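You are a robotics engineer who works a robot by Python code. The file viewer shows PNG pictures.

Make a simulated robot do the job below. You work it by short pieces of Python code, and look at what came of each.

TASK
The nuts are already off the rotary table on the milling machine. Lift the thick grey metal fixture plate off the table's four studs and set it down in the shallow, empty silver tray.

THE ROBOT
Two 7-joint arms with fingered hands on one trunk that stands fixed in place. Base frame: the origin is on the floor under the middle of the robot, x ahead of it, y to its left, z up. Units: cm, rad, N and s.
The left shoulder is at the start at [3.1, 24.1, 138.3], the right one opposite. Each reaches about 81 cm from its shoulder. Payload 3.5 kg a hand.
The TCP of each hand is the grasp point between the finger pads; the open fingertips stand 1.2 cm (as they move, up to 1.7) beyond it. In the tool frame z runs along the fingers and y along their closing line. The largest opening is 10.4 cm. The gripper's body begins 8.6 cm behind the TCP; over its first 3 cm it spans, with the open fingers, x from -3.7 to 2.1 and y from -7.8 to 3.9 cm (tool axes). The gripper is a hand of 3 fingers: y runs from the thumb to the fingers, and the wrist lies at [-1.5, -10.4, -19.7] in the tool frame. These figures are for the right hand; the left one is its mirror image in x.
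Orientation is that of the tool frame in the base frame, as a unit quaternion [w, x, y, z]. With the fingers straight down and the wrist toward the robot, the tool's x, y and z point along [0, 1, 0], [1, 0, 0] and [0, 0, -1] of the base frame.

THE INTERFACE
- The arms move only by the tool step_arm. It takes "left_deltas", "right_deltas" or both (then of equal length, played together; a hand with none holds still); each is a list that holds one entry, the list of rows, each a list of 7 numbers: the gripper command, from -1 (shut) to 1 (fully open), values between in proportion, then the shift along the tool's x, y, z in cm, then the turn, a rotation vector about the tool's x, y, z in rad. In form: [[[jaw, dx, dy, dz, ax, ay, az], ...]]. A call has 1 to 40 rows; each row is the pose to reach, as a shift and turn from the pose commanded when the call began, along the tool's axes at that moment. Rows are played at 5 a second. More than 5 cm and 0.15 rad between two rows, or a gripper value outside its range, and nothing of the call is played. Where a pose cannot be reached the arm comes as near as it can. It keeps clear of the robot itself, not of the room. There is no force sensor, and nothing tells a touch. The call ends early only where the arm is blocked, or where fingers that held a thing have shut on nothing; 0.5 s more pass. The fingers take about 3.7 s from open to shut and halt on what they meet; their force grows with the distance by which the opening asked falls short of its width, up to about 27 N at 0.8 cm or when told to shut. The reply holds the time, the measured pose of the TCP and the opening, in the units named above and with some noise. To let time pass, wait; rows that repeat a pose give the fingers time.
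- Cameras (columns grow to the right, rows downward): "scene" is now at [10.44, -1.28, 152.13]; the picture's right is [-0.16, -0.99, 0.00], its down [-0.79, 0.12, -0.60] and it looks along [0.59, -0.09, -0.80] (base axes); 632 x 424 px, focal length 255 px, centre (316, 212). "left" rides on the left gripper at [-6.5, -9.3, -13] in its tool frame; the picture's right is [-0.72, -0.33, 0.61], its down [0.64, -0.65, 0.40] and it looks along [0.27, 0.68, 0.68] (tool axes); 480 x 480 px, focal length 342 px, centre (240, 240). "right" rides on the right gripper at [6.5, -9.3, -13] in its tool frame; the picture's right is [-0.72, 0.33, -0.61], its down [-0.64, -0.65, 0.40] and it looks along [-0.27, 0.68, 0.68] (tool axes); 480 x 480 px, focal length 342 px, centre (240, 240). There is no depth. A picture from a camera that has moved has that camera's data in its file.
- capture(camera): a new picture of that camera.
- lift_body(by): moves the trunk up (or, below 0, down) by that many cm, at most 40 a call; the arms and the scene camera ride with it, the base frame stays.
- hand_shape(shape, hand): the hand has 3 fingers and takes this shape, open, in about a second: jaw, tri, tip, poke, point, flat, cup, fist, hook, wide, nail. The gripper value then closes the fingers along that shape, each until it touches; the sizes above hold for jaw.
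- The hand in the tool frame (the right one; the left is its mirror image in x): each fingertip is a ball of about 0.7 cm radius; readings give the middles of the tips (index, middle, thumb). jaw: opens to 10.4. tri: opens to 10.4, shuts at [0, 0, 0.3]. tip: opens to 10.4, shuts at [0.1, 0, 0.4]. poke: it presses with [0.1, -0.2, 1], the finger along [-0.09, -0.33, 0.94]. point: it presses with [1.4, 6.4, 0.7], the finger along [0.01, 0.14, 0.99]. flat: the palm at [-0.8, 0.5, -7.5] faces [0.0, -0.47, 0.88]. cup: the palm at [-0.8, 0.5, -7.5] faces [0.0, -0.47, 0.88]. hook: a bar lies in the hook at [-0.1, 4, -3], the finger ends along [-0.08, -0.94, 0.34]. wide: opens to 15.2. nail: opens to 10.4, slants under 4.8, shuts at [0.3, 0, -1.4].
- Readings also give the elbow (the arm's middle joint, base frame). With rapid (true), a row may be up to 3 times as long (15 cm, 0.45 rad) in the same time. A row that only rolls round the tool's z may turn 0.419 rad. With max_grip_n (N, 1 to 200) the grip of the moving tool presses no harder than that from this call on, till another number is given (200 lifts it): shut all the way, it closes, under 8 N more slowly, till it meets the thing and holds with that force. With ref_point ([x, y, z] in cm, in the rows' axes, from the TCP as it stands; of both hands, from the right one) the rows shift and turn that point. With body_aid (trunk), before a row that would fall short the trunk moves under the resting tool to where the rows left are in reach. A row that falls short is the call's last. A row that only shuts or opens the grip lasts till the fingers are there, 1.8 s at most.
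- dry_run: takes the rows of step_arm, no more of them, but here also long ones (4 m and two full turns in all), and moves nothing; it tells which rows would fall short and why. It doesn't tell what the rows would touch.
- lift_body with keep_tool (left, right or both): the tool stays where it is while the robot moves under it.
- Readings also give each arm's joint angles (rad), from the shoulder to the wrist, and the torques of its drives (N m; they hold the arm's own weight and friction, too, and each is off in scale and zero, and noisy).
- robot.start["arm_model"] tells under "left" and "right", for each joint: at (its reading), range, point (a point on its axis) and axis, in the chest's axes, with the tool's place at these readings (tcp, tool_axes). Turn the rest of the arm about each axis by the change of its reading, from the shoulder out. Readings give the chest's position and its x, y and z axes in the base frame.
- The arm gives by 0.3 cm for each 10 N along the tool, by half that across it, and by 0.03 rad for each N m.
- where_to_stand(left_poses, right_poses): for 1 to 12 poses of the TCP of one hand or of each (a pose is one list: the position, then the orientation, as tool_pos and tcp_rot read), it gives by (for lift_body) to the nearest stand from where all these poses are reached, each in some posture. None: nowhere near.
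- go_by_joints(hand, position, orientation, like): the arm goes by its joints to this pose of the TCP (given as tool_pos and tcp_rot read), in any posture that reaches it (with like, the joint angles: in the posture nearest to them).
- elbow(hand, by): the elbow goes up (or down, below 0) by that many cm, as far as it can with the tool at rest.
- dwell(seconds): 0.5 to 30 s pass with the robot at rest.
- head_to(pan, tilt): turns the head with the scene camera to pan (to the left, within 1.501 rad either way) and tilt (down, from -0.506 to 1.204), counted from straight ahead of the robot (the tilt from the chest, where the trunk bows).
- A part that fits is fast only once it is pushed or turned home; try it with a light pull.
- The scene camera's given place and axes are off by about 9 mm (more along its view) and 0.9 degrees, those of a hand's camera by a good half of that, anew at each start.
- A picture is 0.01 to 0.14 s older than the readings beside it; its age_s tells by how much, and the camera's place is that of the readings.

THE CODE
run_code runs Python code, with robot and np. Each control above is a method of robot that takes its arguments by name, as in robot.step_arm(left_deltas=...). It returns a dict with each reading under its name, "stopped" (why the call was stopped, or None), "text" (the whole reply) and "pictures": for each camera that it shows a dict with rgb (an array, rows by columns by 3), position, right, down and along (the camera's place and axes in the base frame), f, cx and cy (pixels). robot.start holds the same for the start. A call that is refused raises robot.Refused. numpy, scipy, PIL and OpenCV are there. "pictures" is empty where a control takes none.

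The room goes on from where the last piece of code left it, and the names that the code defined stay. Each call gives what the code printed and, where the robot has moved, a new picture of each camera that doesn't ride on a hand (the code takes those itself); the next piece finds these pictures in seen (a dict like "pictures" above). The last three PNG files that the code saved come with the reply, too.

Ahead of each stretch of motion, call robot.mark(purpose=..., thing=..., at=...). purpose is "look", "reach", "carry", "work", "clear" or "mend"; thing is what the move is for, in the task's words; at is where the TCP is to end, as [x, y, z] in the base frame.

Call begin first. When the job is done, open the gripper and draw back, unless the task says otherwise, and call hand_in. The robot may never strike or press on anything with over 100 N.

Request:
begin()

```text
The code runs in /workdir/runs/start0.
time: 0.0
left_tool_pos: [52.21, 21.97, 125.42]
left_tcp_rot: [0.0, 0.708, 0.707, 0.0]
left_opening: 10.37
left_shape: jaw
left_fingertips: [[-0.59, 5.84, 0.29], [1.18, 5.87, 0.34], [0.05, -5.96, 0.17]]
left_joint angles: [0.967, 0.368, -0.349, 1.854, 0.478, -1.977, 0.459]
left_joint torques: [13.71, 1.85, 3.94, 2.02, -0.2, 0.51, 0.03]
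left_elbow: [27.44, 34.11, 123.13]
right_tool_pos: [52.43, -21.35, 124.05]
right_tcp_rot: [0.0, 0.707, 0.707, 0.0]
right_opening: 10.38
right_shape: jaw
right_fingertips: [[0.62, 5.82, 0.32], [-1.07, 5.96, 0.38], [0.03, -5.86, 0.21]]
right_joint angles: [1.204, 0.703, -0.846, 1.855, 0.852, -1.676, 0.824]
right_joint torques: [16.84, 1.4, 6.07, 1.22, -0.44, 0.44, -0.1]
right_elbow: [26.2, -41.78, 130.7]
trunk travel left (down, up): [-47.8, 27.6]
chest position: [1.05, -0.09, 138.44]
chest axes: [[0.9996, -0.0002, -0.0292], [0.0002, 1.0, 0.0], [0.0292, 0.0, 0.9996]]
head pan, tilt: [-0.157, 0.925]
at 0 s; pictures: scene
```

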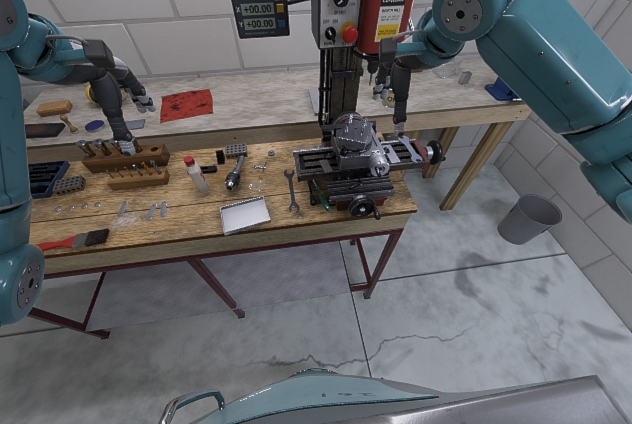

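```python
from PIL import Image
import cv2
print(robot.start.keys())
def show(p,name,box=None,s=3):
    im=Image.fromarray(np.asarray(p['rgb']).astype('uint8'))
    if box: im=im.crop(box)
    im=im.resize((int(im.width*s),int(im.height*s)),Image.BICUBIC); im.save(name)
P={}
for c in ['scene','left','right']:
    r=robot.capture(camera=c); P[c]=r['pictures'][c]
    print(c,{k:v for k,v in P[c].items() if k!='rgb'})
show(P['scene'],'a.png',(270,70,460,230),6)
show(P['left'],'b.png',None,2)
show(P['right'],'c.png',None,2)
print(robot.start['arm_model'])
```

```text
dict_keys(['stopped', 'text', 'time', 'left_tool_pos', 'left_tcp_rot', 'left_opening', 'left_shape', 'left_fingertips', 'left_joint angles', 'left_joint torques', 'left_elbow', 'right_tool_pos', 'right_tcp_rot', 'right_opening', 'right_shape', 'right_fingertips', 'right_joint angles', 'right_joint torques', 'right_elbow', 'trunk travel left (down, up)', 'chest position', 'chest axes', 'head pan, tilt', 'pictures', 'arm_model'])
scene {'position': array([ 10.44,  -1.28, 152.13]), 'right': array([-0.1559, -0.9878,  0.    ]), 'down': array([-0.789 ,  0.1245, -0.6017]), 'along': array([ 0.5943, -0.0938, -0.7987]), 'f': 255.3, 'cx': 316.0, 'cy': 212.0, 'age_s': 0.014}
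left {'position': array([ 43.03,  15.39, 138.55]), 'right': array([-0.3275, -0.7191, -0.6129]), 'down': array([-0.6531,  0.641 , -0.4032]), 'along': array([ 0.6828,  0.2683, -0.6795]), 'f': 341.8, 'cx': 240.0, 'cy': 240.0, 'age_s': 0.038}
right {'position': array([ 43.21, -14.99, 137.05]), 'right': array([ 0.326 , -0.7196,  0.6131]), 'down': array([-0.6533, -0.6402, -0.404 ]), 'along': array([ 0.6833, -0.2688, -0.6789]), 'f': 341.8, 'cx': 240.0, 'cy': 240.0, 'age_s': 0.032}
{'left': {'at': [0.96691, 0.36809, -0.34872, 1.85337, 0.4777, -1.97781, 0.4585], 'range': [[-1.15192, 2.96706], [-0.40143, 2.56563], [-2.56563, 2.56563], [0.03491, 2.51327], [-2.86234, 2.86234], [-2.00713, 2.00713], [-3.00197, 3.00197]], 'point': [[2.0, 17.35, 0.0], [2.0, 24.05, 0.0], [8.95, 27.31, -4.79], [26.99, 33.99, -13.96], [33.14, 31.1, -7.52], [40.63, 23.41, 8.07], [44.06, 23.41, 3.78]], 'axis': [[0.0, -1.0, 0.0], [0.5679, 0.0, 0.8231], [-0.768, -0.3598, 0.5299], [0.0843, -0.8769, -0.4732], [-0.3956, 0.4064, -0.8236], [-0.3456, -0.8967, -0.2765], [-0.6248, 0.0001, 0.7808]], 'slides': [False, False, False, False, False, False, False], 'tcp': [51.64, 21.9, -11.34], 'tool_axes': [[0.0001, 1.0, 0.0], [0.9996, -0.0001, 0.0291], [0.0291, 0.0, -0.9996]]}, 'right': {'at': [1.20358, 0.70337, -0.84701, 1.85563, 0.85102, -1.67517, 0.8238], 'range': [[-1.15192, 2.96706], [-0.40143, 2.56563], [-2.56563, 2.56563], [0.03491, 2.51327], [-2.86234, 2.86234], [-2.00713, 2.00713], [-3.00197, 3.00197]], 'point': [[2.0, -17.35, 0.0], [2.0, -24.05, 0.0], [8.44, -29.9, -2.48], [25.45, -41.92, -6.98], [32.09, -36.73, -2.9], [40.84, -22.91, 6.63], [44.28, -22.91, 2.33]], 'axis': [[0.0, -1.0, 0.0], [-0.3591, 0.0, -0.9333], [0.7118, -0.6468, -0.2739], [-0.1308, -0.5051, 0.8531], [0.4622, 0.7302, 0.5032], [0.5733, -0.679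, 0.4586], [0.6247, 0.0001, -0.7809]], 'slides': [False, False, False, False, False, False, False], 'tcp': [51.85, -21.4, -12.79], 'tool_axes': [[-0.0005, 1.0, -0.0003], [0.9996, 0.0005, 0.0289], [0.0289, -0.0003, -0.9996]]}}
at 0 s; pictures: a.png, b.png, c.png
```

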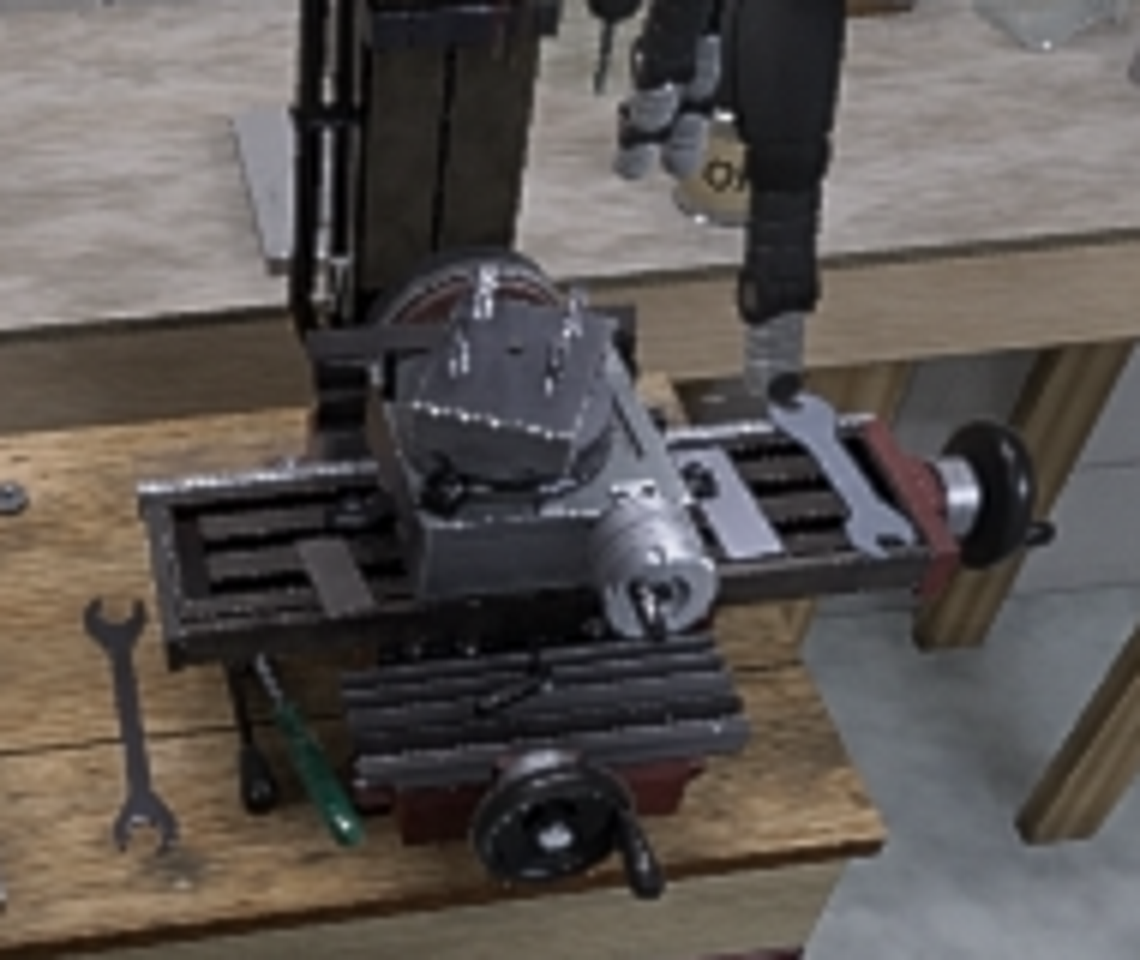

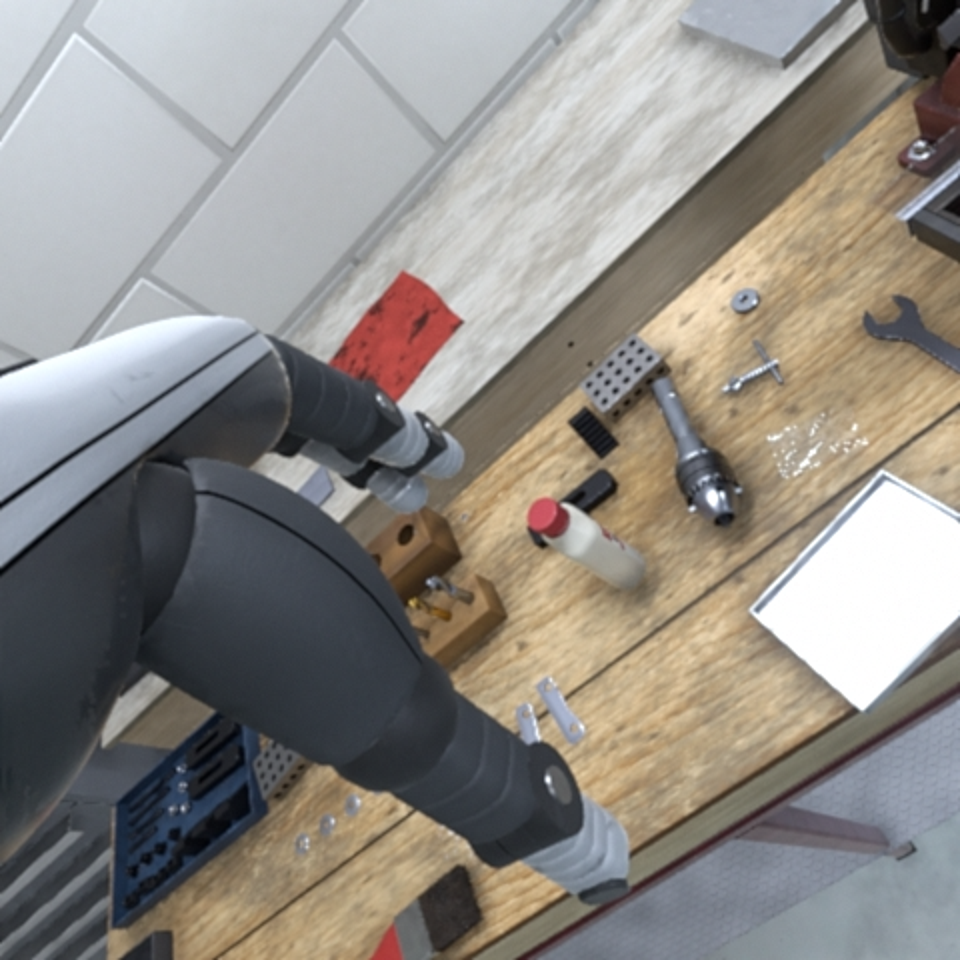

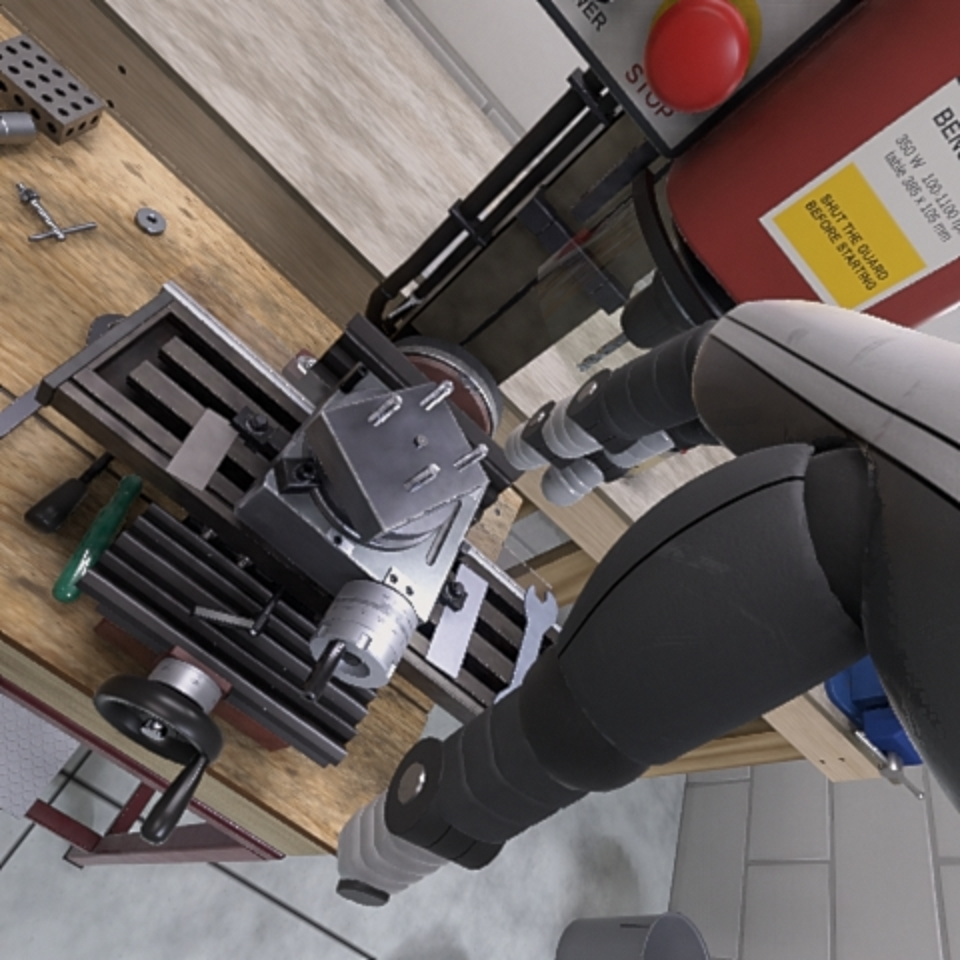

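```python
def grid(p,name,box,s,step=10,pts=None):
    im=Image.fromarray(np.asarray(p['rgb']).astype('uint8')).crop(box)
    im=np.array(im.resize((int(im.width*s),int(im.height*s)),Image.BICUBIC))
    H,W=im.shape[:2]
    for u in range((box[0]//step+1)*step,box[2],step):
        x=int((u-box[0])*s); cv2.line(im,(x,0),(x,8),(0,255,0),1); cv2.putText(im,str(u),(x-12,20),0,0.4,(0,255,0),1)
    for v in range((box[1]//step+1)*step,box[3],step):
        y=int((v-box[1])*s); cv2.line(im,(0,y),(8,y),(0,255,0),1); cv2.putText(im,str(v),(10,y+4),0,0.4,(0,255,0),1)
    if pts is not None:
        for q in pts:
            u,v=proj(p,q); cv2.circle(im,(int((u-box[0])*s),int((v-box[1])*s)),3,(255,255,0),-1)
    Image.fromarray(im).save(name)
def proj(p,q):
    d=np.array(q,float)-p['position']; z=d@p['along']
    return np.array([p['cx']+p['f']*(d@p['right'])/z,p['cy']+p['f']*(d@p['down'])/z])
def ray(p,uv):
    d=p['along']+p['right']*(uv[0]-p['cx'])/p['f']+p['down']*(uv[1]-p['cy'])/p['f']
    return d/np.linalg.norm(d)
def onz(p,uv,z):
    d=ray(p,uv); return p['position']+d*(z-p['position'][2])/d[2]
def tri(*a):
    A=np.zeros((3,3));b=np.zeros(3)
    for p,uv in a:
        d=ray(p,uv);M=np.eye(3)-np.outer(d,d);A+=M;b+=M@p['position']
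    x=np.linalg.solve(A,b)
    return x.round(2),[ (proj(p,x)-uv).round(1) for p,uv in a]
def avg(c,n=8):
    ps=[robot.capture(camera=c)['pictures'][c] for i in range(n)]
    p=dict(ps[0]); p['rgb']=np.mean([q['rgb'].astype(float) for q in ps],0).round()
    for k in ['position','right','down','along']: p[k]=np.mean([q[k] for q in ps],0)
    return p
S0=avg('scene');R0=avg('right');L0=avg('left')
grid(S0,'a.png',(320,100,400,180),12,5)
grid(R0,'b.png',(130,160,270,300),7)
grid(S0,'c.png',(290,0,440,130),7)
```

```text
at 0 s; pictures: a.png, b.png, c.png
```

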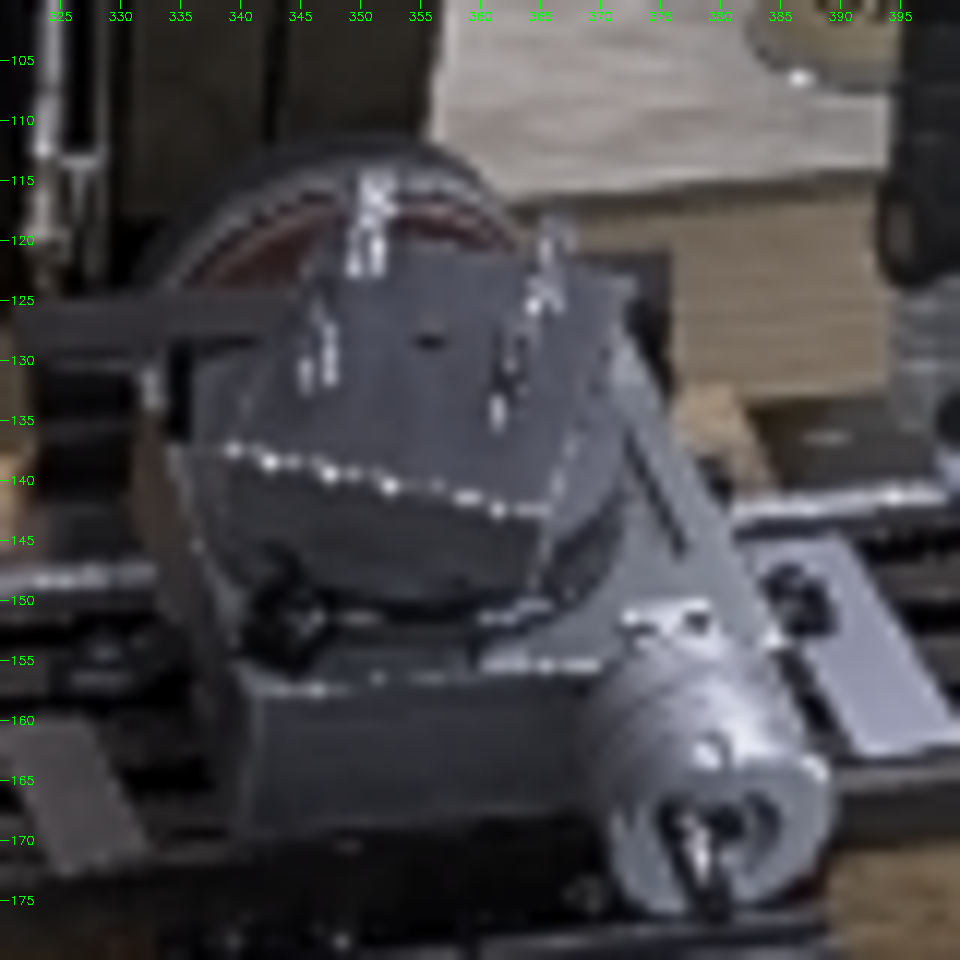

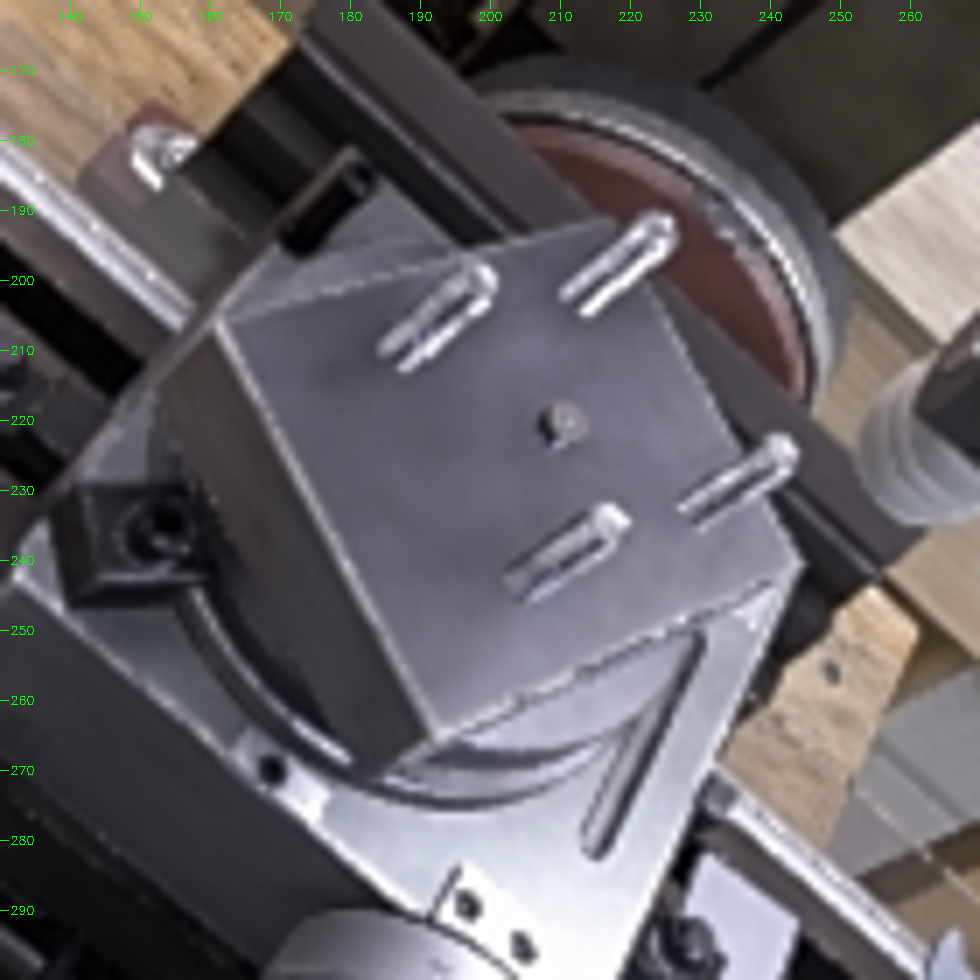

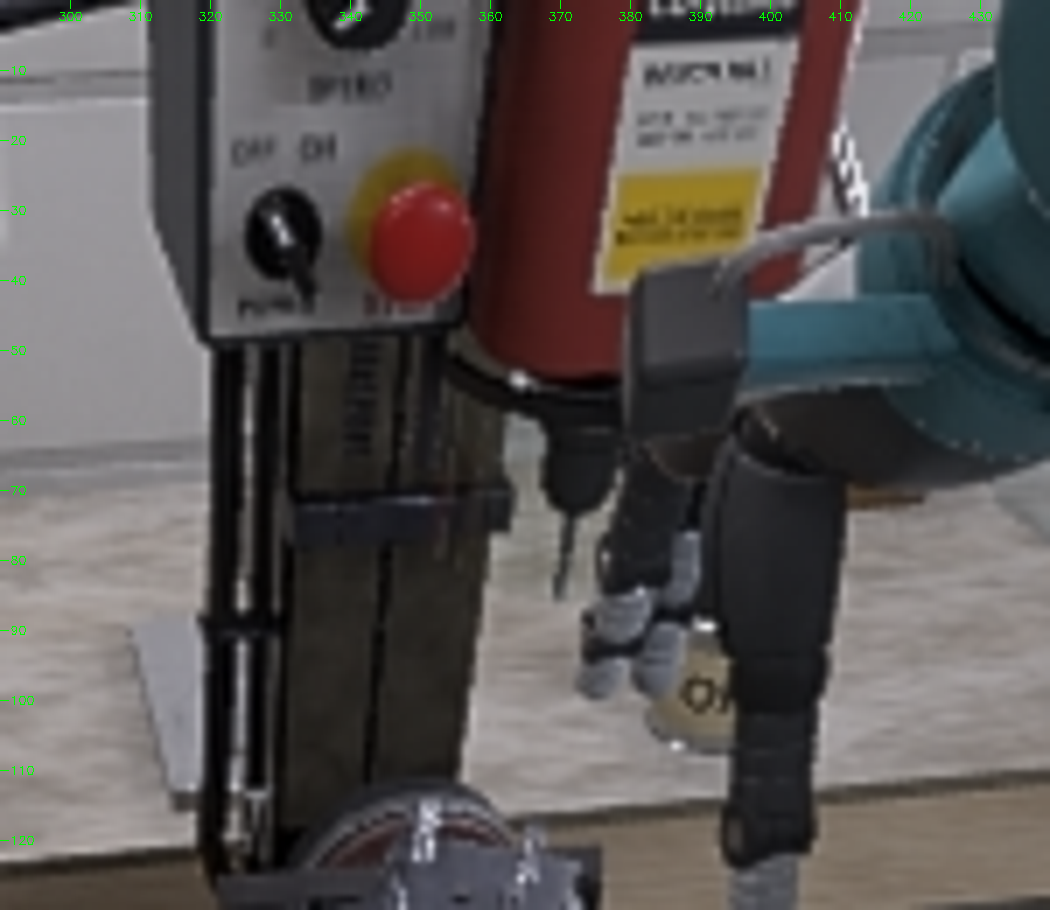

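```python
pairs={'FL':((338.3,137.3),(161,205.5)),'FR':((365.5,142.6),(192.3,265.3)),'BR':((372.7,123.2),(244.5,241)),'BL':((347,119.5),(216,190.5)),
'pin':((355.7,128),(210.5,220.5)),'sBL':((351.5,115.3),(224,192.5)),'sBR':((366.3,119),(241.5,224.3)),
'stop':((350.3,34.3),(348.5,27)),'drill':((369.7,85.3),(290,184)),'boxR':((357,46.7),(334,77)),'labelBL':((374.8,41.8),(380,109.5)),
'rtFL':((340.5,157.5),(132,242.5))}
for k,(a,b) in pairs.items(): print(k,tri((S0,a),(R0,b)))
grid(S0,'a.png',(200,130,330,245),8)
grid(R0,'b.png',(0,0,200,230),5)
grid(L0,'c.png',(270,50,480,370),4)
```

```text
FL (array([ 68.2 , -16.53, 107.96]), [array([-0.5, -0.4]), array([0.2, 1.6])])
FR (array([ 64.5 , -23.11, 108.16]), [array([-1.1, -0.3]), array([1.3, 2.6])])
BR (array([ 71.56, -26.99, 109.08]), [array([-1.3, -0.3]), array([1.5, 2.8])])
BL (array([ 75.25, -20.53, 108.65]), [array([-0.7, -0.6]), array([0.1, 2.1])])
pin (array([ 70.87, -22.03, 108.54]), [array([-0.8, -0.4]), array([0.6, 2.1])])
sBL (array([ 72.38, -20.82, 111.77]), [array([-0.7, -0.6]), array([0.2, 2.3])])
sBR (array([ 71.95, -25.07, 110.4 ]), [array([-1.1, -0.4]), array([0.9, 2.5])])
stop (array([ 67.95, -17.18, 132.45]), [array([-0.8,  1.3]), array([ 4.5, -0.9])])
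drill (array([ 64.15, -21.74, 123.96]), [array([-0.1, -0.1]), array([-0. ,  0.3])])
boxR (array([ 67.48, -18.74, 130.23]), [array([-0.8,  1.6]), array([ 4.9, -1.6])])
labelBL (array([ 68.89, -22.87, 130.58]), [array([-1. ,  0.7]), array([3.2, 1. ])])
rtFL (array([ 65.54, -16.95, 102.88]), [array([-0.6, -0.3]), array([0.5, 1.6])])
at 0 s; pictures: a.png, b.png, c.png
```

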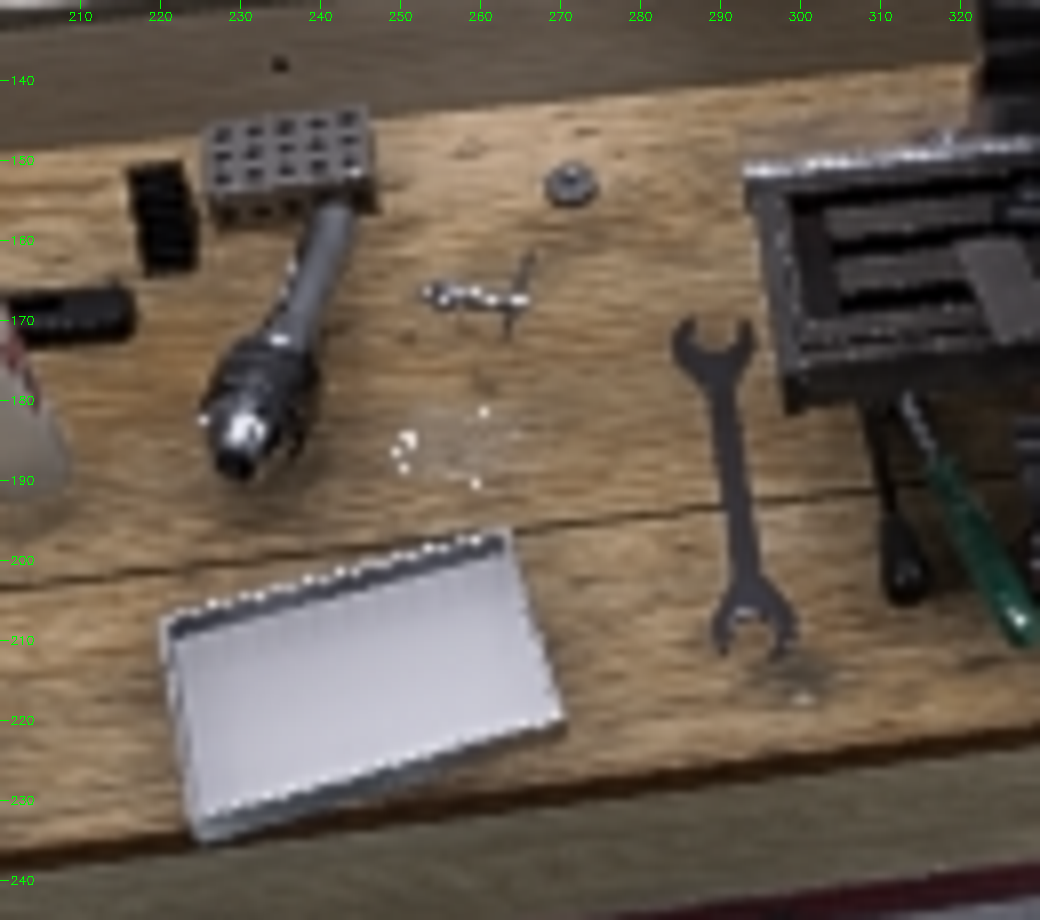

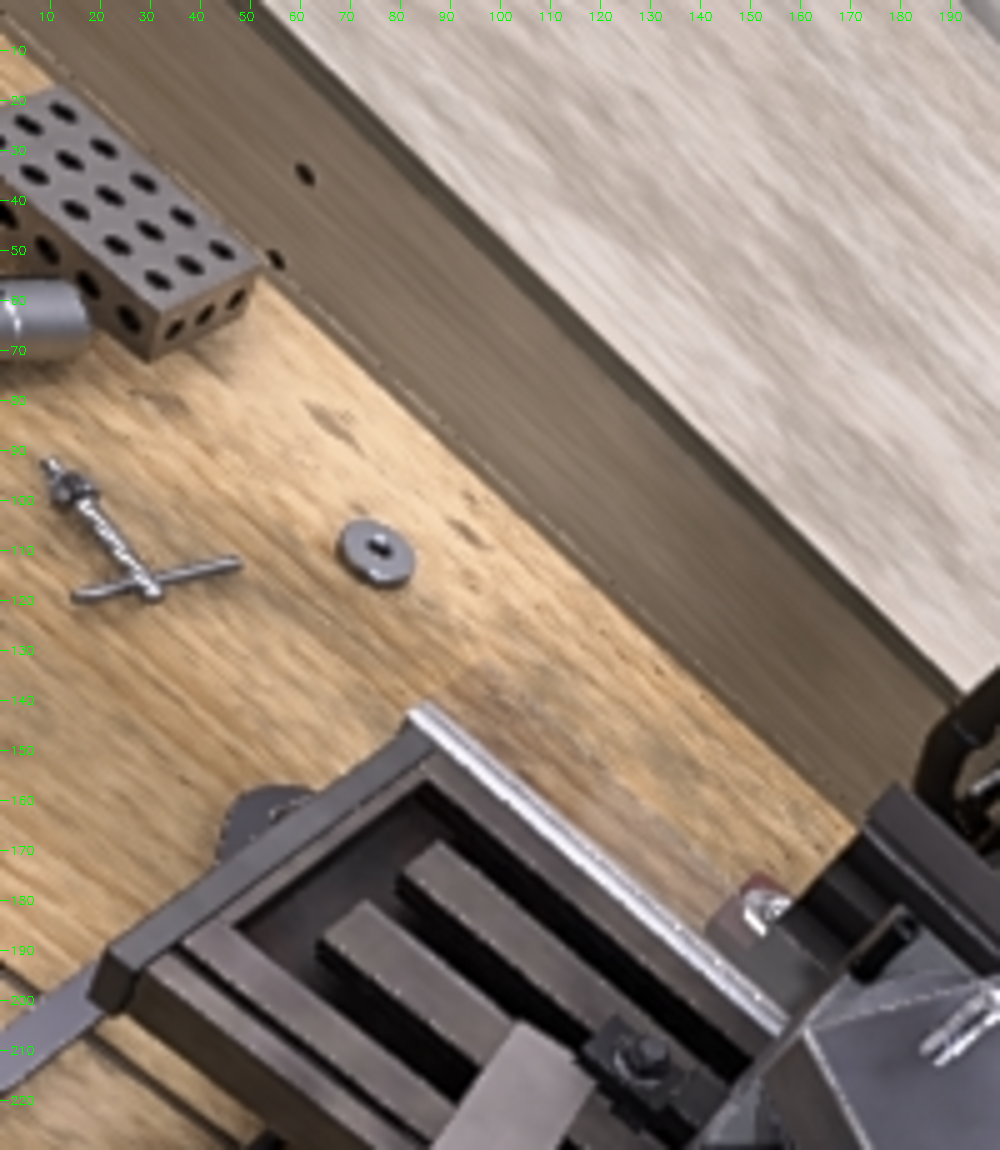

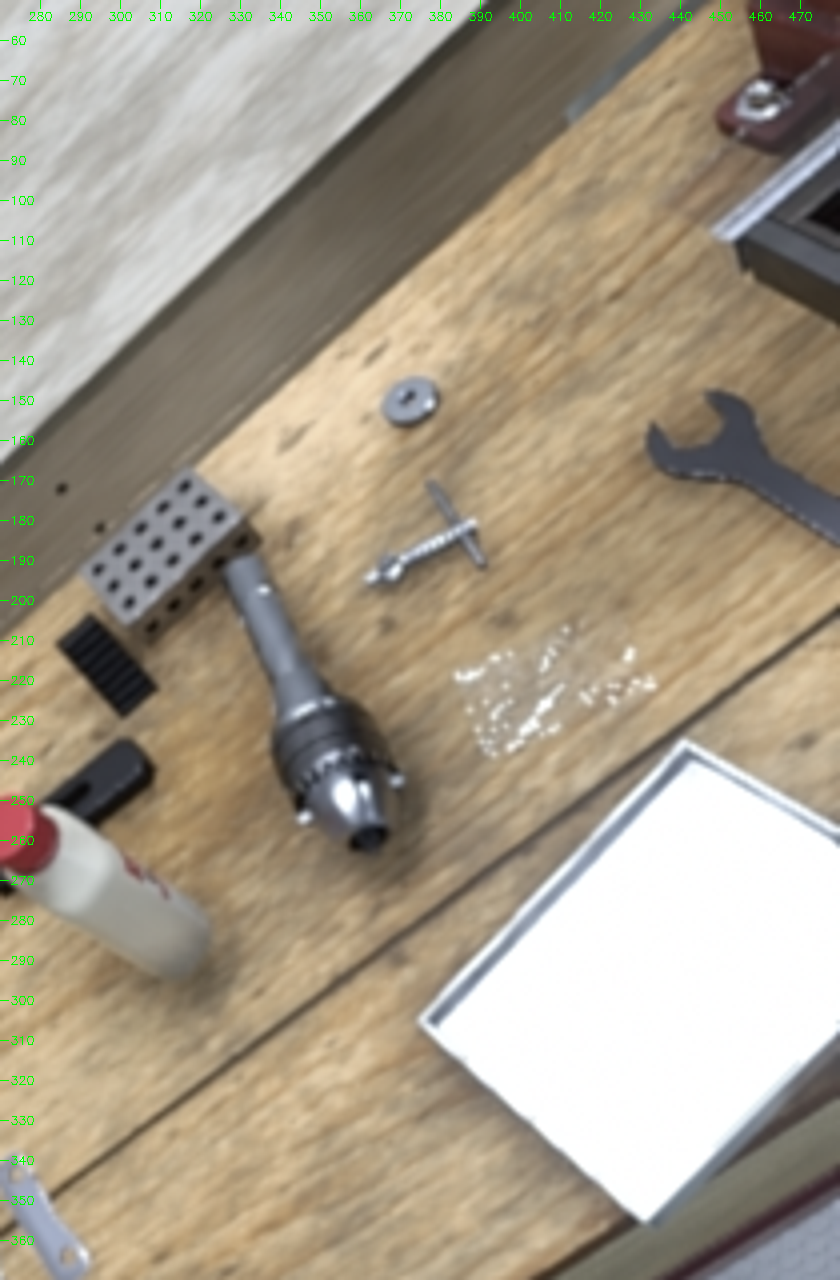

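```python
from scipy.optimize import least_squares
from scipy.spatial.transform import Rotation as Rot
V={'S0':(S0,'scene'),'R0':(R0,'right'),'L0':(L0,'left')}
OB={k:{'S0':a,'R0':b} for k,(a,b) in pairs.items()}
OB.update({
'washer':dict(S0=(271.3,152.7),R0=(75.7,109.5),L0=(372.3,149.6)),
'h1':dict(S0=(243.5,144.8),R0=(44.5,50.2),L0=(316.3,171.4)),
'h2':dict(S0=(227.7,146.8),R0=(12.7,22.3),L0=(294.6,192.5)),
'h3':dict(S0=(244,150.2),R0=(31.6,56),L0=(324.6,179.4)),
'h4':dict(S0=(228,152.2),L0=(302.3,200.8)),
'knot':dict(S0=(235,138),R0=(61,35),L0=(285.4,172.1)),
'k1':dict(S0=(266.5,161.8),R0=(48.3,112.6),L0=(377.5,170.3)),
'k2':dict(S0=(263.2,172),R0=(14.5,119.5),L0=(391.3,191.8)),
'tc':dict(S0=(293.2,151),R0=(83,141.7),L0=(448.5,108.7)),
'tBR':dict(S0=(263.7,196),L0=(441,235)),'tBL':dict(S0=(220,207),L0=(374.5,305)),'tFL':dict(S0=(224,232.3),L0=(431.5,355.8)),
'bolt':dict(R0=(152.7,182),L0=(459.5,75)),
'w1':dict(S0=(286.5,169.5),L0=(433,155.7)),'w2':dict(S0=(293,169.7),L0=(447,147.8))})
CAM=['scene','right','left']
def corr(p,c):
    M=np.array([p['right'],p['down'],p['along']]).T
    q=dict(p); q['position']=p['position']+M@c[:3]
    M2=M@Rot.from_rotvec(c[3:6]).as_matrix()
    q['right'],q['down'],q['along']=M2.T; q['k']=c[6]; q['f']=p['f']*(1+c[7])
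    return q
def proj(p,q):
    d=np.array(q,float)-p['position']; z=d@p['along']
    a=np.array([d@p['right'],d@p['down']])/z; a=a*(1+p.get('k',0)*(a@a))
    return np.array([p['cx'],p['cy']])+p['f']*a
def ray(p,uv):
    a0=np.array([uv[0]-p['cx'],uv[1]-p['cy']])/p['f']; a=a0.copy()
    for i in range(15): a=a0/(1+p.get('k',0)*(a@a))
    d=p['along']+p['right']*a[0]+p['down']*a[1]
    return d/np.linalg.norm(d)
def BA(extra=None,ks=0.05,fs=0.003,verbose=True):
    names=list(OB)
    x0=np.concatenate([np.zeros(24)]+[tri(*[(V[v][0],uv) for v,uv in OB[n].items()])[0] for n in names])
    def un(x):
        C={c:x[8*i:8*i+8] for i,c in enumerate(CAM)}
        return C,{v:corr(p,C[c]) for v,(p,c) in V.items()},{n:x[24+3*i:27+3*i] for i,n in enumerate(names)}
    def f(x):
        C,W,X=un(x); r=[]
        for c in CAM:
            s=np.array([.5,.5,.8,.009,.009,.009])*(1 if c=='scene' else .6)
            r+=list(C[c]/np.r_[s,ks,fs])
        for n in names:
            for v,uv in OB[n].items(): r+=list((proj(W[v],X[n])-uv)/(0.5 if v[0]=='S' else 0.7))
        if extra: r+=list(extra(X,W))
        return np.array(r)
    s=least_squares(f,x0,loss='soft_l1',f_scale=2,x_scale='jac')
    C,W,X=un(s.x); sd=np.sqrt(np.diag(np.linalg.inv(s.jac.T@s.jac)))
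    if verbose:
        print('cost',s.cost)
        for c in CAM: print(c,C[c].round(4))
        for i,n in enumerate(names): print(n,X[n].round(2),sd[24+3*i:27+3*i].round(2),{v:tuple((proj(W[v],X[n])-uv).round(1).tolist()) for v,uv in OB[n].items()})
    return C,W,X
def ex(X,W):
    z=[X[k][2] for k in ['FL','FR','BR','BL']]
    r=list((np.array(z)-np.mean(z))/0.03)
    r+=list((X['FL']+X['BR']-X['FR']-X['BL'])[:2]/0.05)
    r.append((X['FL']-X['FR'])@(X['BR']-X['FR'])/8/0.05)
    for g in (['tBR','tBL','tFL'],['h1','h2','h3','h4']):
        z=np.array([X[k][2] for k in g]); r+=list((z-z.mean())/0.03)
    return r
C,W,X=BA(ex)
```

```text
cost 11.83282163041489
scene [ 0.3952  0.1011  0.6966  0.0016 -0.0081 -0.0025  0.019   0.0009]
right [-0.0305 -0.0185  0.0012 -0.0058  0.0014 -0.011  -0.0034  0.    ]
left [-0.1383  0.0268 -0.1262  0.0042 -0.0046  0.0088 -0.0328 -0.0002]
FL [ 68.65 -16.58 107.22] [0.81 0.37 0.87] {'S0': (0.3, -0.0), 'R0': (-0.4, -0.1)}
FR [ 65.17 -23.32 107.22] [0.74 0.49 0.87] {'S0': (-0.1, 0.1), 'R0': (0.4, 0.1)}
BR [ 73.38 -27.56 107.23] [0.94 0.58 0.87] {'S0': (-0.5, 0.4), 'R0': (-0.1, 0.2)}
BL [ 76.85 -20.81 107.21] [1.01 0.46 0.87] {'S0': (-0.1, -0.5), 'R0': (0.3, 0.1)}
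pin [ 72.09 -22.31 107.21] [1.07 0.51 1.03] {'S0': (-0.0, -0.0), 'R0': (0.0, 0.0)}
sBL [ 74.39 -21.2  109.98] [1.23 0.49 1.03] {'S0': (-0.4, -0.2), 'R0': (0.1, 0.4)}
sBR [ 73.75 -25.59 108.71] [1.27 0.63 1.11] {'S0': (-0.2, -0.1), 'R0': (0.1, 0.2)}
stop [ 66.95 -16.87 132.3 ] [0.98 0.35 0.41] {'S0': (0.1, -0.1), 'R0': (-0.1, -0.0)}
drill [ 68.86 -23.28 120.92] [1.62 0.67 1.01] {'S0': (0.2, 0.1), 'R0': (-0.0, -0.2)}
boxR [ 67.19 -18.53 129.92] [1.18 0.39 0.5 ] {'S0': (-0.2, 0.3), 'R0': (0.2, -0.0)}
labelBL [ 65.42 -21.58 131.27] [1.46 0.56 0.53] {'S0': (0.3, -0.1), 'R0': (-0.2, -0.1)}
rtFL [ 65.8  -17.03 102.27] [0.75 0.39 0.96] {'S0': (0.4, 0.2), 'R0': (-0.1, -0.3)}
washer [89.26  3.98 87.47] [1.17 0.36 1.21] {'S0': (-0.0, -0.1), 'R0': (-0.2, 0.2), 'L0': (-0.1, -0.1)}
h1 [93.24 14.05 89.18] [1.33 0.46 1.25] {'S0': (0.1, 0.1), 'R0': (-0.1, 0.0), 'L0': (-0.1, -0.1)}
h2 [92.97 19.95 89.19] [1.34 0.54 1.25] {'S0': (-0.0, 0.1), 'R0': (-0.1, 0.2), 'L0': (-0.2, -0.1)}
h3 [90.1  13.91 89.18] [1.26 0.45 1.25] {'S0': (-0.2, -0.0), 'R0': (-0.1, 0.1), 'L0': (0.0, -0.3)}
h4 [89.78 19.73 89.18] [1.27 0.54 1.25] {'S0': (-0.2, 0.1), 'L0': (0.1, -0.2)}
knot [105.89  19.14  83.47] [1.81 0.61 1.55] {'S0': (0.1, 0.2), 'R0': (0.1, -0.2), 'L0': (-0.0, 0.0)}
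k1 [85.31  6.05 86.69] [1.08 0.37 1.21] {'S0': (-0.0, -0.1), 'R0': (-0.1, 0.2), 'L0': (-0.1, -0.1)}
k2 [79.42  7.35 87.21] [0.95 0.37 1.17] {'S0': (-0.0, 0.1), 'R0': (-0.2, 0.2), 'L0': (-0.2, -0.3)}
tc [76.26 -3.88 97.77] [0.89 0.31 0.97] {'S0': (-0.1, 0.2), 'R0': (0.3, -0.2), 'L0': (0.2, 0.1)}
tBR [67.49  7.4  87.84] [0.73 0.35 1.11] {'S0': (-0.1, -0.0), 'L0': (0.0, -0.0)}
tBL [65.02 21.15 87.84] [0.67 0.5  1.11] {'S0': (0.1, -0.1), 'L0': (-0.0, 0.2)}
tFL [55.06 19.28 87.84] [0.55 0.47 1.11] {'S0': (0.1, 0.0), 'L0': (-0.1, 0.0)}
bolt [ 87.51 -13.82  88.75] [1.46 0.44 1.54] {'R0': (0.3, -0.3), 'L0': (0.3, 0.3)}
w1 [79.33 -1.07 87.44] [1.08 0.36 1.32] {'S0': (0.2, -0.3), 'L0': (0.0, 0.3)}
w2 [78.84 -3.32 87.37] [1.11 0.37 1.36] {'S0': (0.0, -0.1), 'L0': (0.0, 0.1)}
at 0 s; pictures: none, as the robot has not moved
```

```python
def bright(p,g=0.6):
    q=dict(p); q['rgb']=255*(np.asarray(p['rgb'])/255.)**g; return q
grid(bright(R0),'a.png',(230,40,400,230),6)
grid(bright(S0),'b.png',(320,35,400,115),12,5)
grid(bright(R0),'c.png',(110,170,260,360),6)
z=X['FL'][2]
for k,uv in dict(sFL=(186.5,210.5),sFR=(204.3,243.3),sBL=(212,202.5),sBR=(229,233.5),pin=(209,222)).items(): print(k,onz(W['R0'],uv,z).round(2))
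def zof(p,xy,uv):
    zs=np.arange(80,140,0.01); e=[np.linalg.norm(proj(p,[xy[0],xy[1],z])-uv) for z in zs]; i=np.argmin(e); return round(zs[i],2),round(e[i],2)
print('FR bottom',zof(W['R0'],X['FR'],(181.5,272)),zof(W['S0'],X['FR'],(364,151)))
for b,t in [((186.5,210.5),(198.3,200)),((204.3,243.3),(217.3,234)),((212,202.5),(224,192.5)),((229,233.5),(241.5,224.3))]:
    print('stud top',zof(W['R0'],onz(W['R0'],b,z),t))
print('tFR',onz(W['S0'],(270.7,219.3),X['tBR'][2]))
def Rtool(az,pitch,thumb_left=True):
    a=np.radians(az);t=np.radians(pitch)
    zz=np.array([np.cos(a)*np.cos(t),np.sin(a)*np.cos(t),-np.sin(t)])
    y=np.array([np.sin(a),-np.cos(a),0])*(1 if thumb_left else -1)
    return np.array([np.cross(y,zz),y,zz]).T
def quat(M):
    q=Rot.from_matrix(M).as_quat(); return [q[3],q[0],q[1],q[2]]
def mat(q): return Rot.from_quat([q[1],q[2],q[3],q[0]]).as_matrix()
for hand in ['right','left']:
  for tl in [True,False]:
    for pit in [20,35,50]:
        ps=[[71,-22,106]+quat(Rtool(-27,pit,tl)),[71,-22,112.5]+quat(Rtool(-27,pit,tl))]
        r=robot.where_to_stand(**{hand+'_poses':ps})
        ps.append([61.3,13.3,88]+quat(Rtool(10,pit,tl)))
        r2=robot.where_to_stand(**{hand+'_poses':ps})
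        print(hand,tl,pit,r['text'],'|',r2['text'])
```

```text
sFL [ 70.67 -19.22 107.22]
sFR [ 68.66 -23.14 107.22]
sBL [ 74.61 -21.21 107.22]
sBR [ 72.55 -25.21 107.22]
pin [ 71.72 -22.24 107.22]
FR bottom (np.float64(104.84), np.float64(0.57)) (np.float64(104.39), np.float64(0.08))
stud top (np.float64(109.82), np.float64(0.05))
stud top (np.float64(109.87), np.float64(0.08))
stud top (np.float64(109.82), np.float64(0.0))
stud top (np.float64(109.82), np.float64(0.55))
tFR [57.70121707  5.52629879 87.83521308]
right True 20 by: -40.0 | by: None
right True 35 by: -40.0 | by: None
right True 50 by: None | by: None
right False 20 by: -20.0 | by: -30.0
right False 35 by: -20.0 | by: -30.0
right False 50 by: -30.0 | by: -30.0
left True 20 by: None | by: None
left True 35 by: None | by: None
left True 50 by: None | by: None
left False 20 by: None | by: None
left False 35 by: None | by: None
left False 50 by: None | by: None
at 0 s; pictures: scene, a.png, b.png, c.png
```

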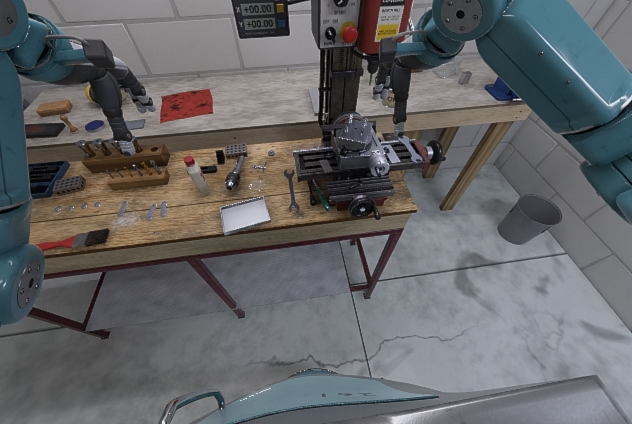

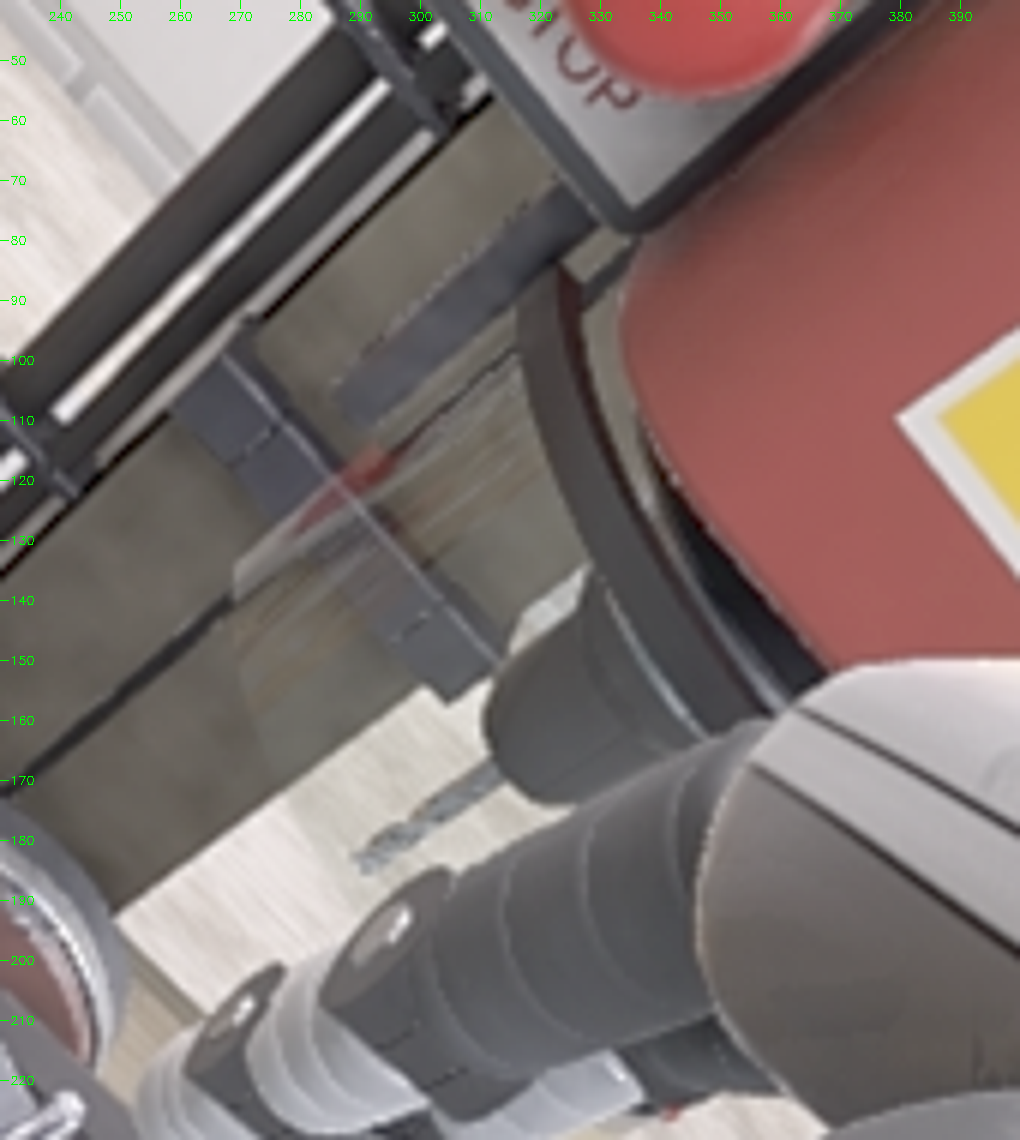

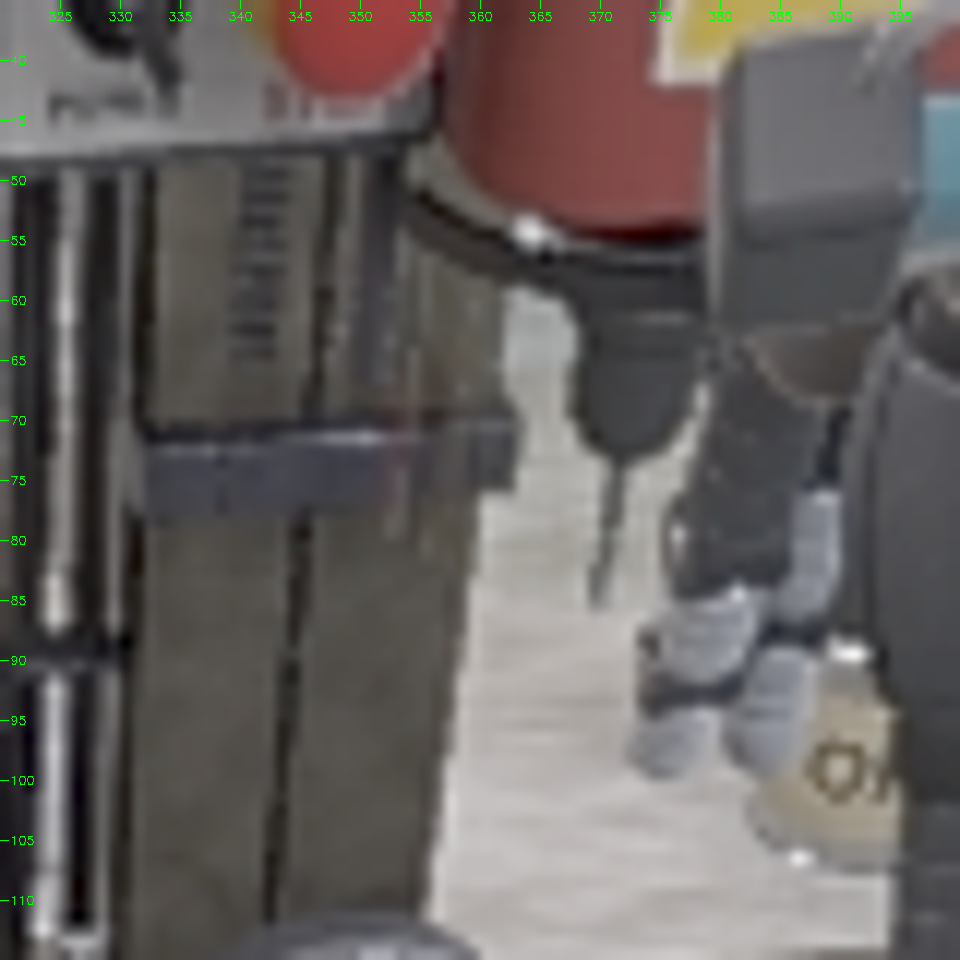

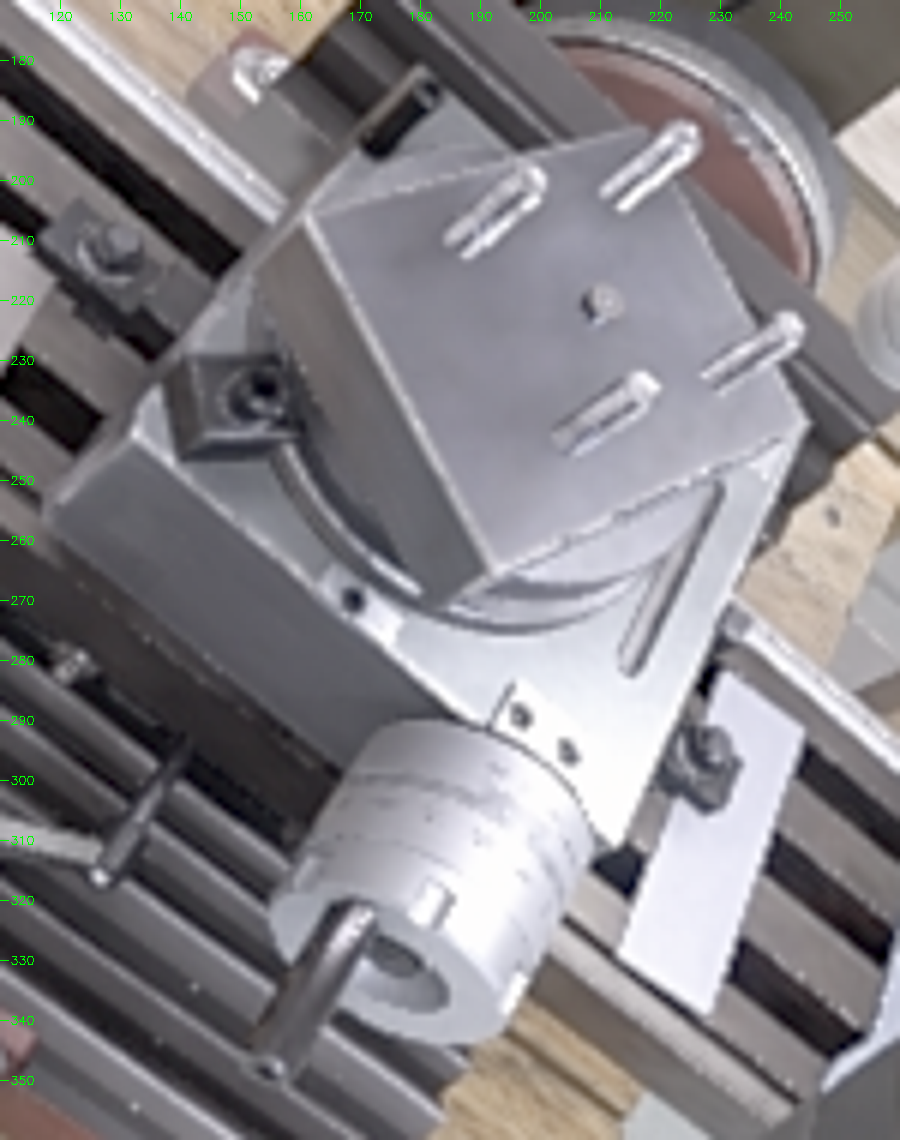

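```python
def wts(hand,ps):
    return robot.where_to_stand(**{hand+'_poses':ps})['by']
for hand in ['right','left']:
  for tl in [True,False]:
    for pit in [25,40,55]:
        s=f'{hand} thumb_left={tl} pit={pit} GRASP '
        for az in [-117,-27,63]:
            s+=f" {az}:{wts(hand,[[71,-22,106]+quat(Rtool(az,pit,tl)),[71,-22,112.5]+quat(Rtool(az,pit,tl))])}"
        s+='  TRAY '
        for az in [-170,-80,10,100]:
            s+=f" {az}:{wts(hand,[[61.3,13.3,88]+quat(Rtool(az,pit,tl)),[61.3,13.3,93]+quat(Rtool(az,pit,tl))])}"
        print(s)
```

```text
right thumb_left=True pit=25 GRASP  -117:None -27:-40.0 63:-30.0  TRAY  -170:None -80:None 10:None 100:-40.0
right thumb_left=True pit=40 GRASP  -117:None -27:None 63:-30.0  TRAY  -170:None -80:None 10:None 100:-40.0
right thumb_left=True pit=55 GRASP  -117:None -27:None 63:-30.0  TRAY  -170:None -80:None 10:None 100:-40.0
right thumb_left=False pit=25 GRASP  -117:None -27:-20.0 63:None  TRAY  -170:None -80:None 10:-30.0 100:None
right thumb_left=False pit=40 GRASP  -117:None -27:-20.0 63:None  TRAY  -170:None -80:None 10:-30.0 100:None
right thumb_left=False pit=55 GRASP  -117:None -27:-30.0 63:None  TRAY  -170:None -80:None 10:-40.0 100:None
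left thumb_left=True pit=25 GRASP  -117:None -27:None 63:None  TRAY  -170:None -80:-40.0 10:-20.0 100:-40.0
left thumb_left=True pit=40 GRASP  -117:None -27:None 63:None  TRAY  -170:None -80:-40.0 10:-20.0 100:-40.0
left thumb_left=True pit=55 GRASP  -117:None -27:None 63:None  TRAY  -170:None -80:None 10:-20.0 100:-40.0
left thumb_left=False pit=25 GRASP  -117:None -27:None 63:None  TRAY  -170:None -80:-20.0 10:-30.0 100:None
left thumb_left=False pit=40 GRASP  -117:None -27:None 63:None  TRAY  -170:None -80:-20.0 10:-30.0 100:None
left thumb_left=False pit=55 GRASP  -117:None -27:None 63:None  TRAY  -170:None -80:-20.0 10:-30.0 100:None
at 0 s; pictures: scene
```

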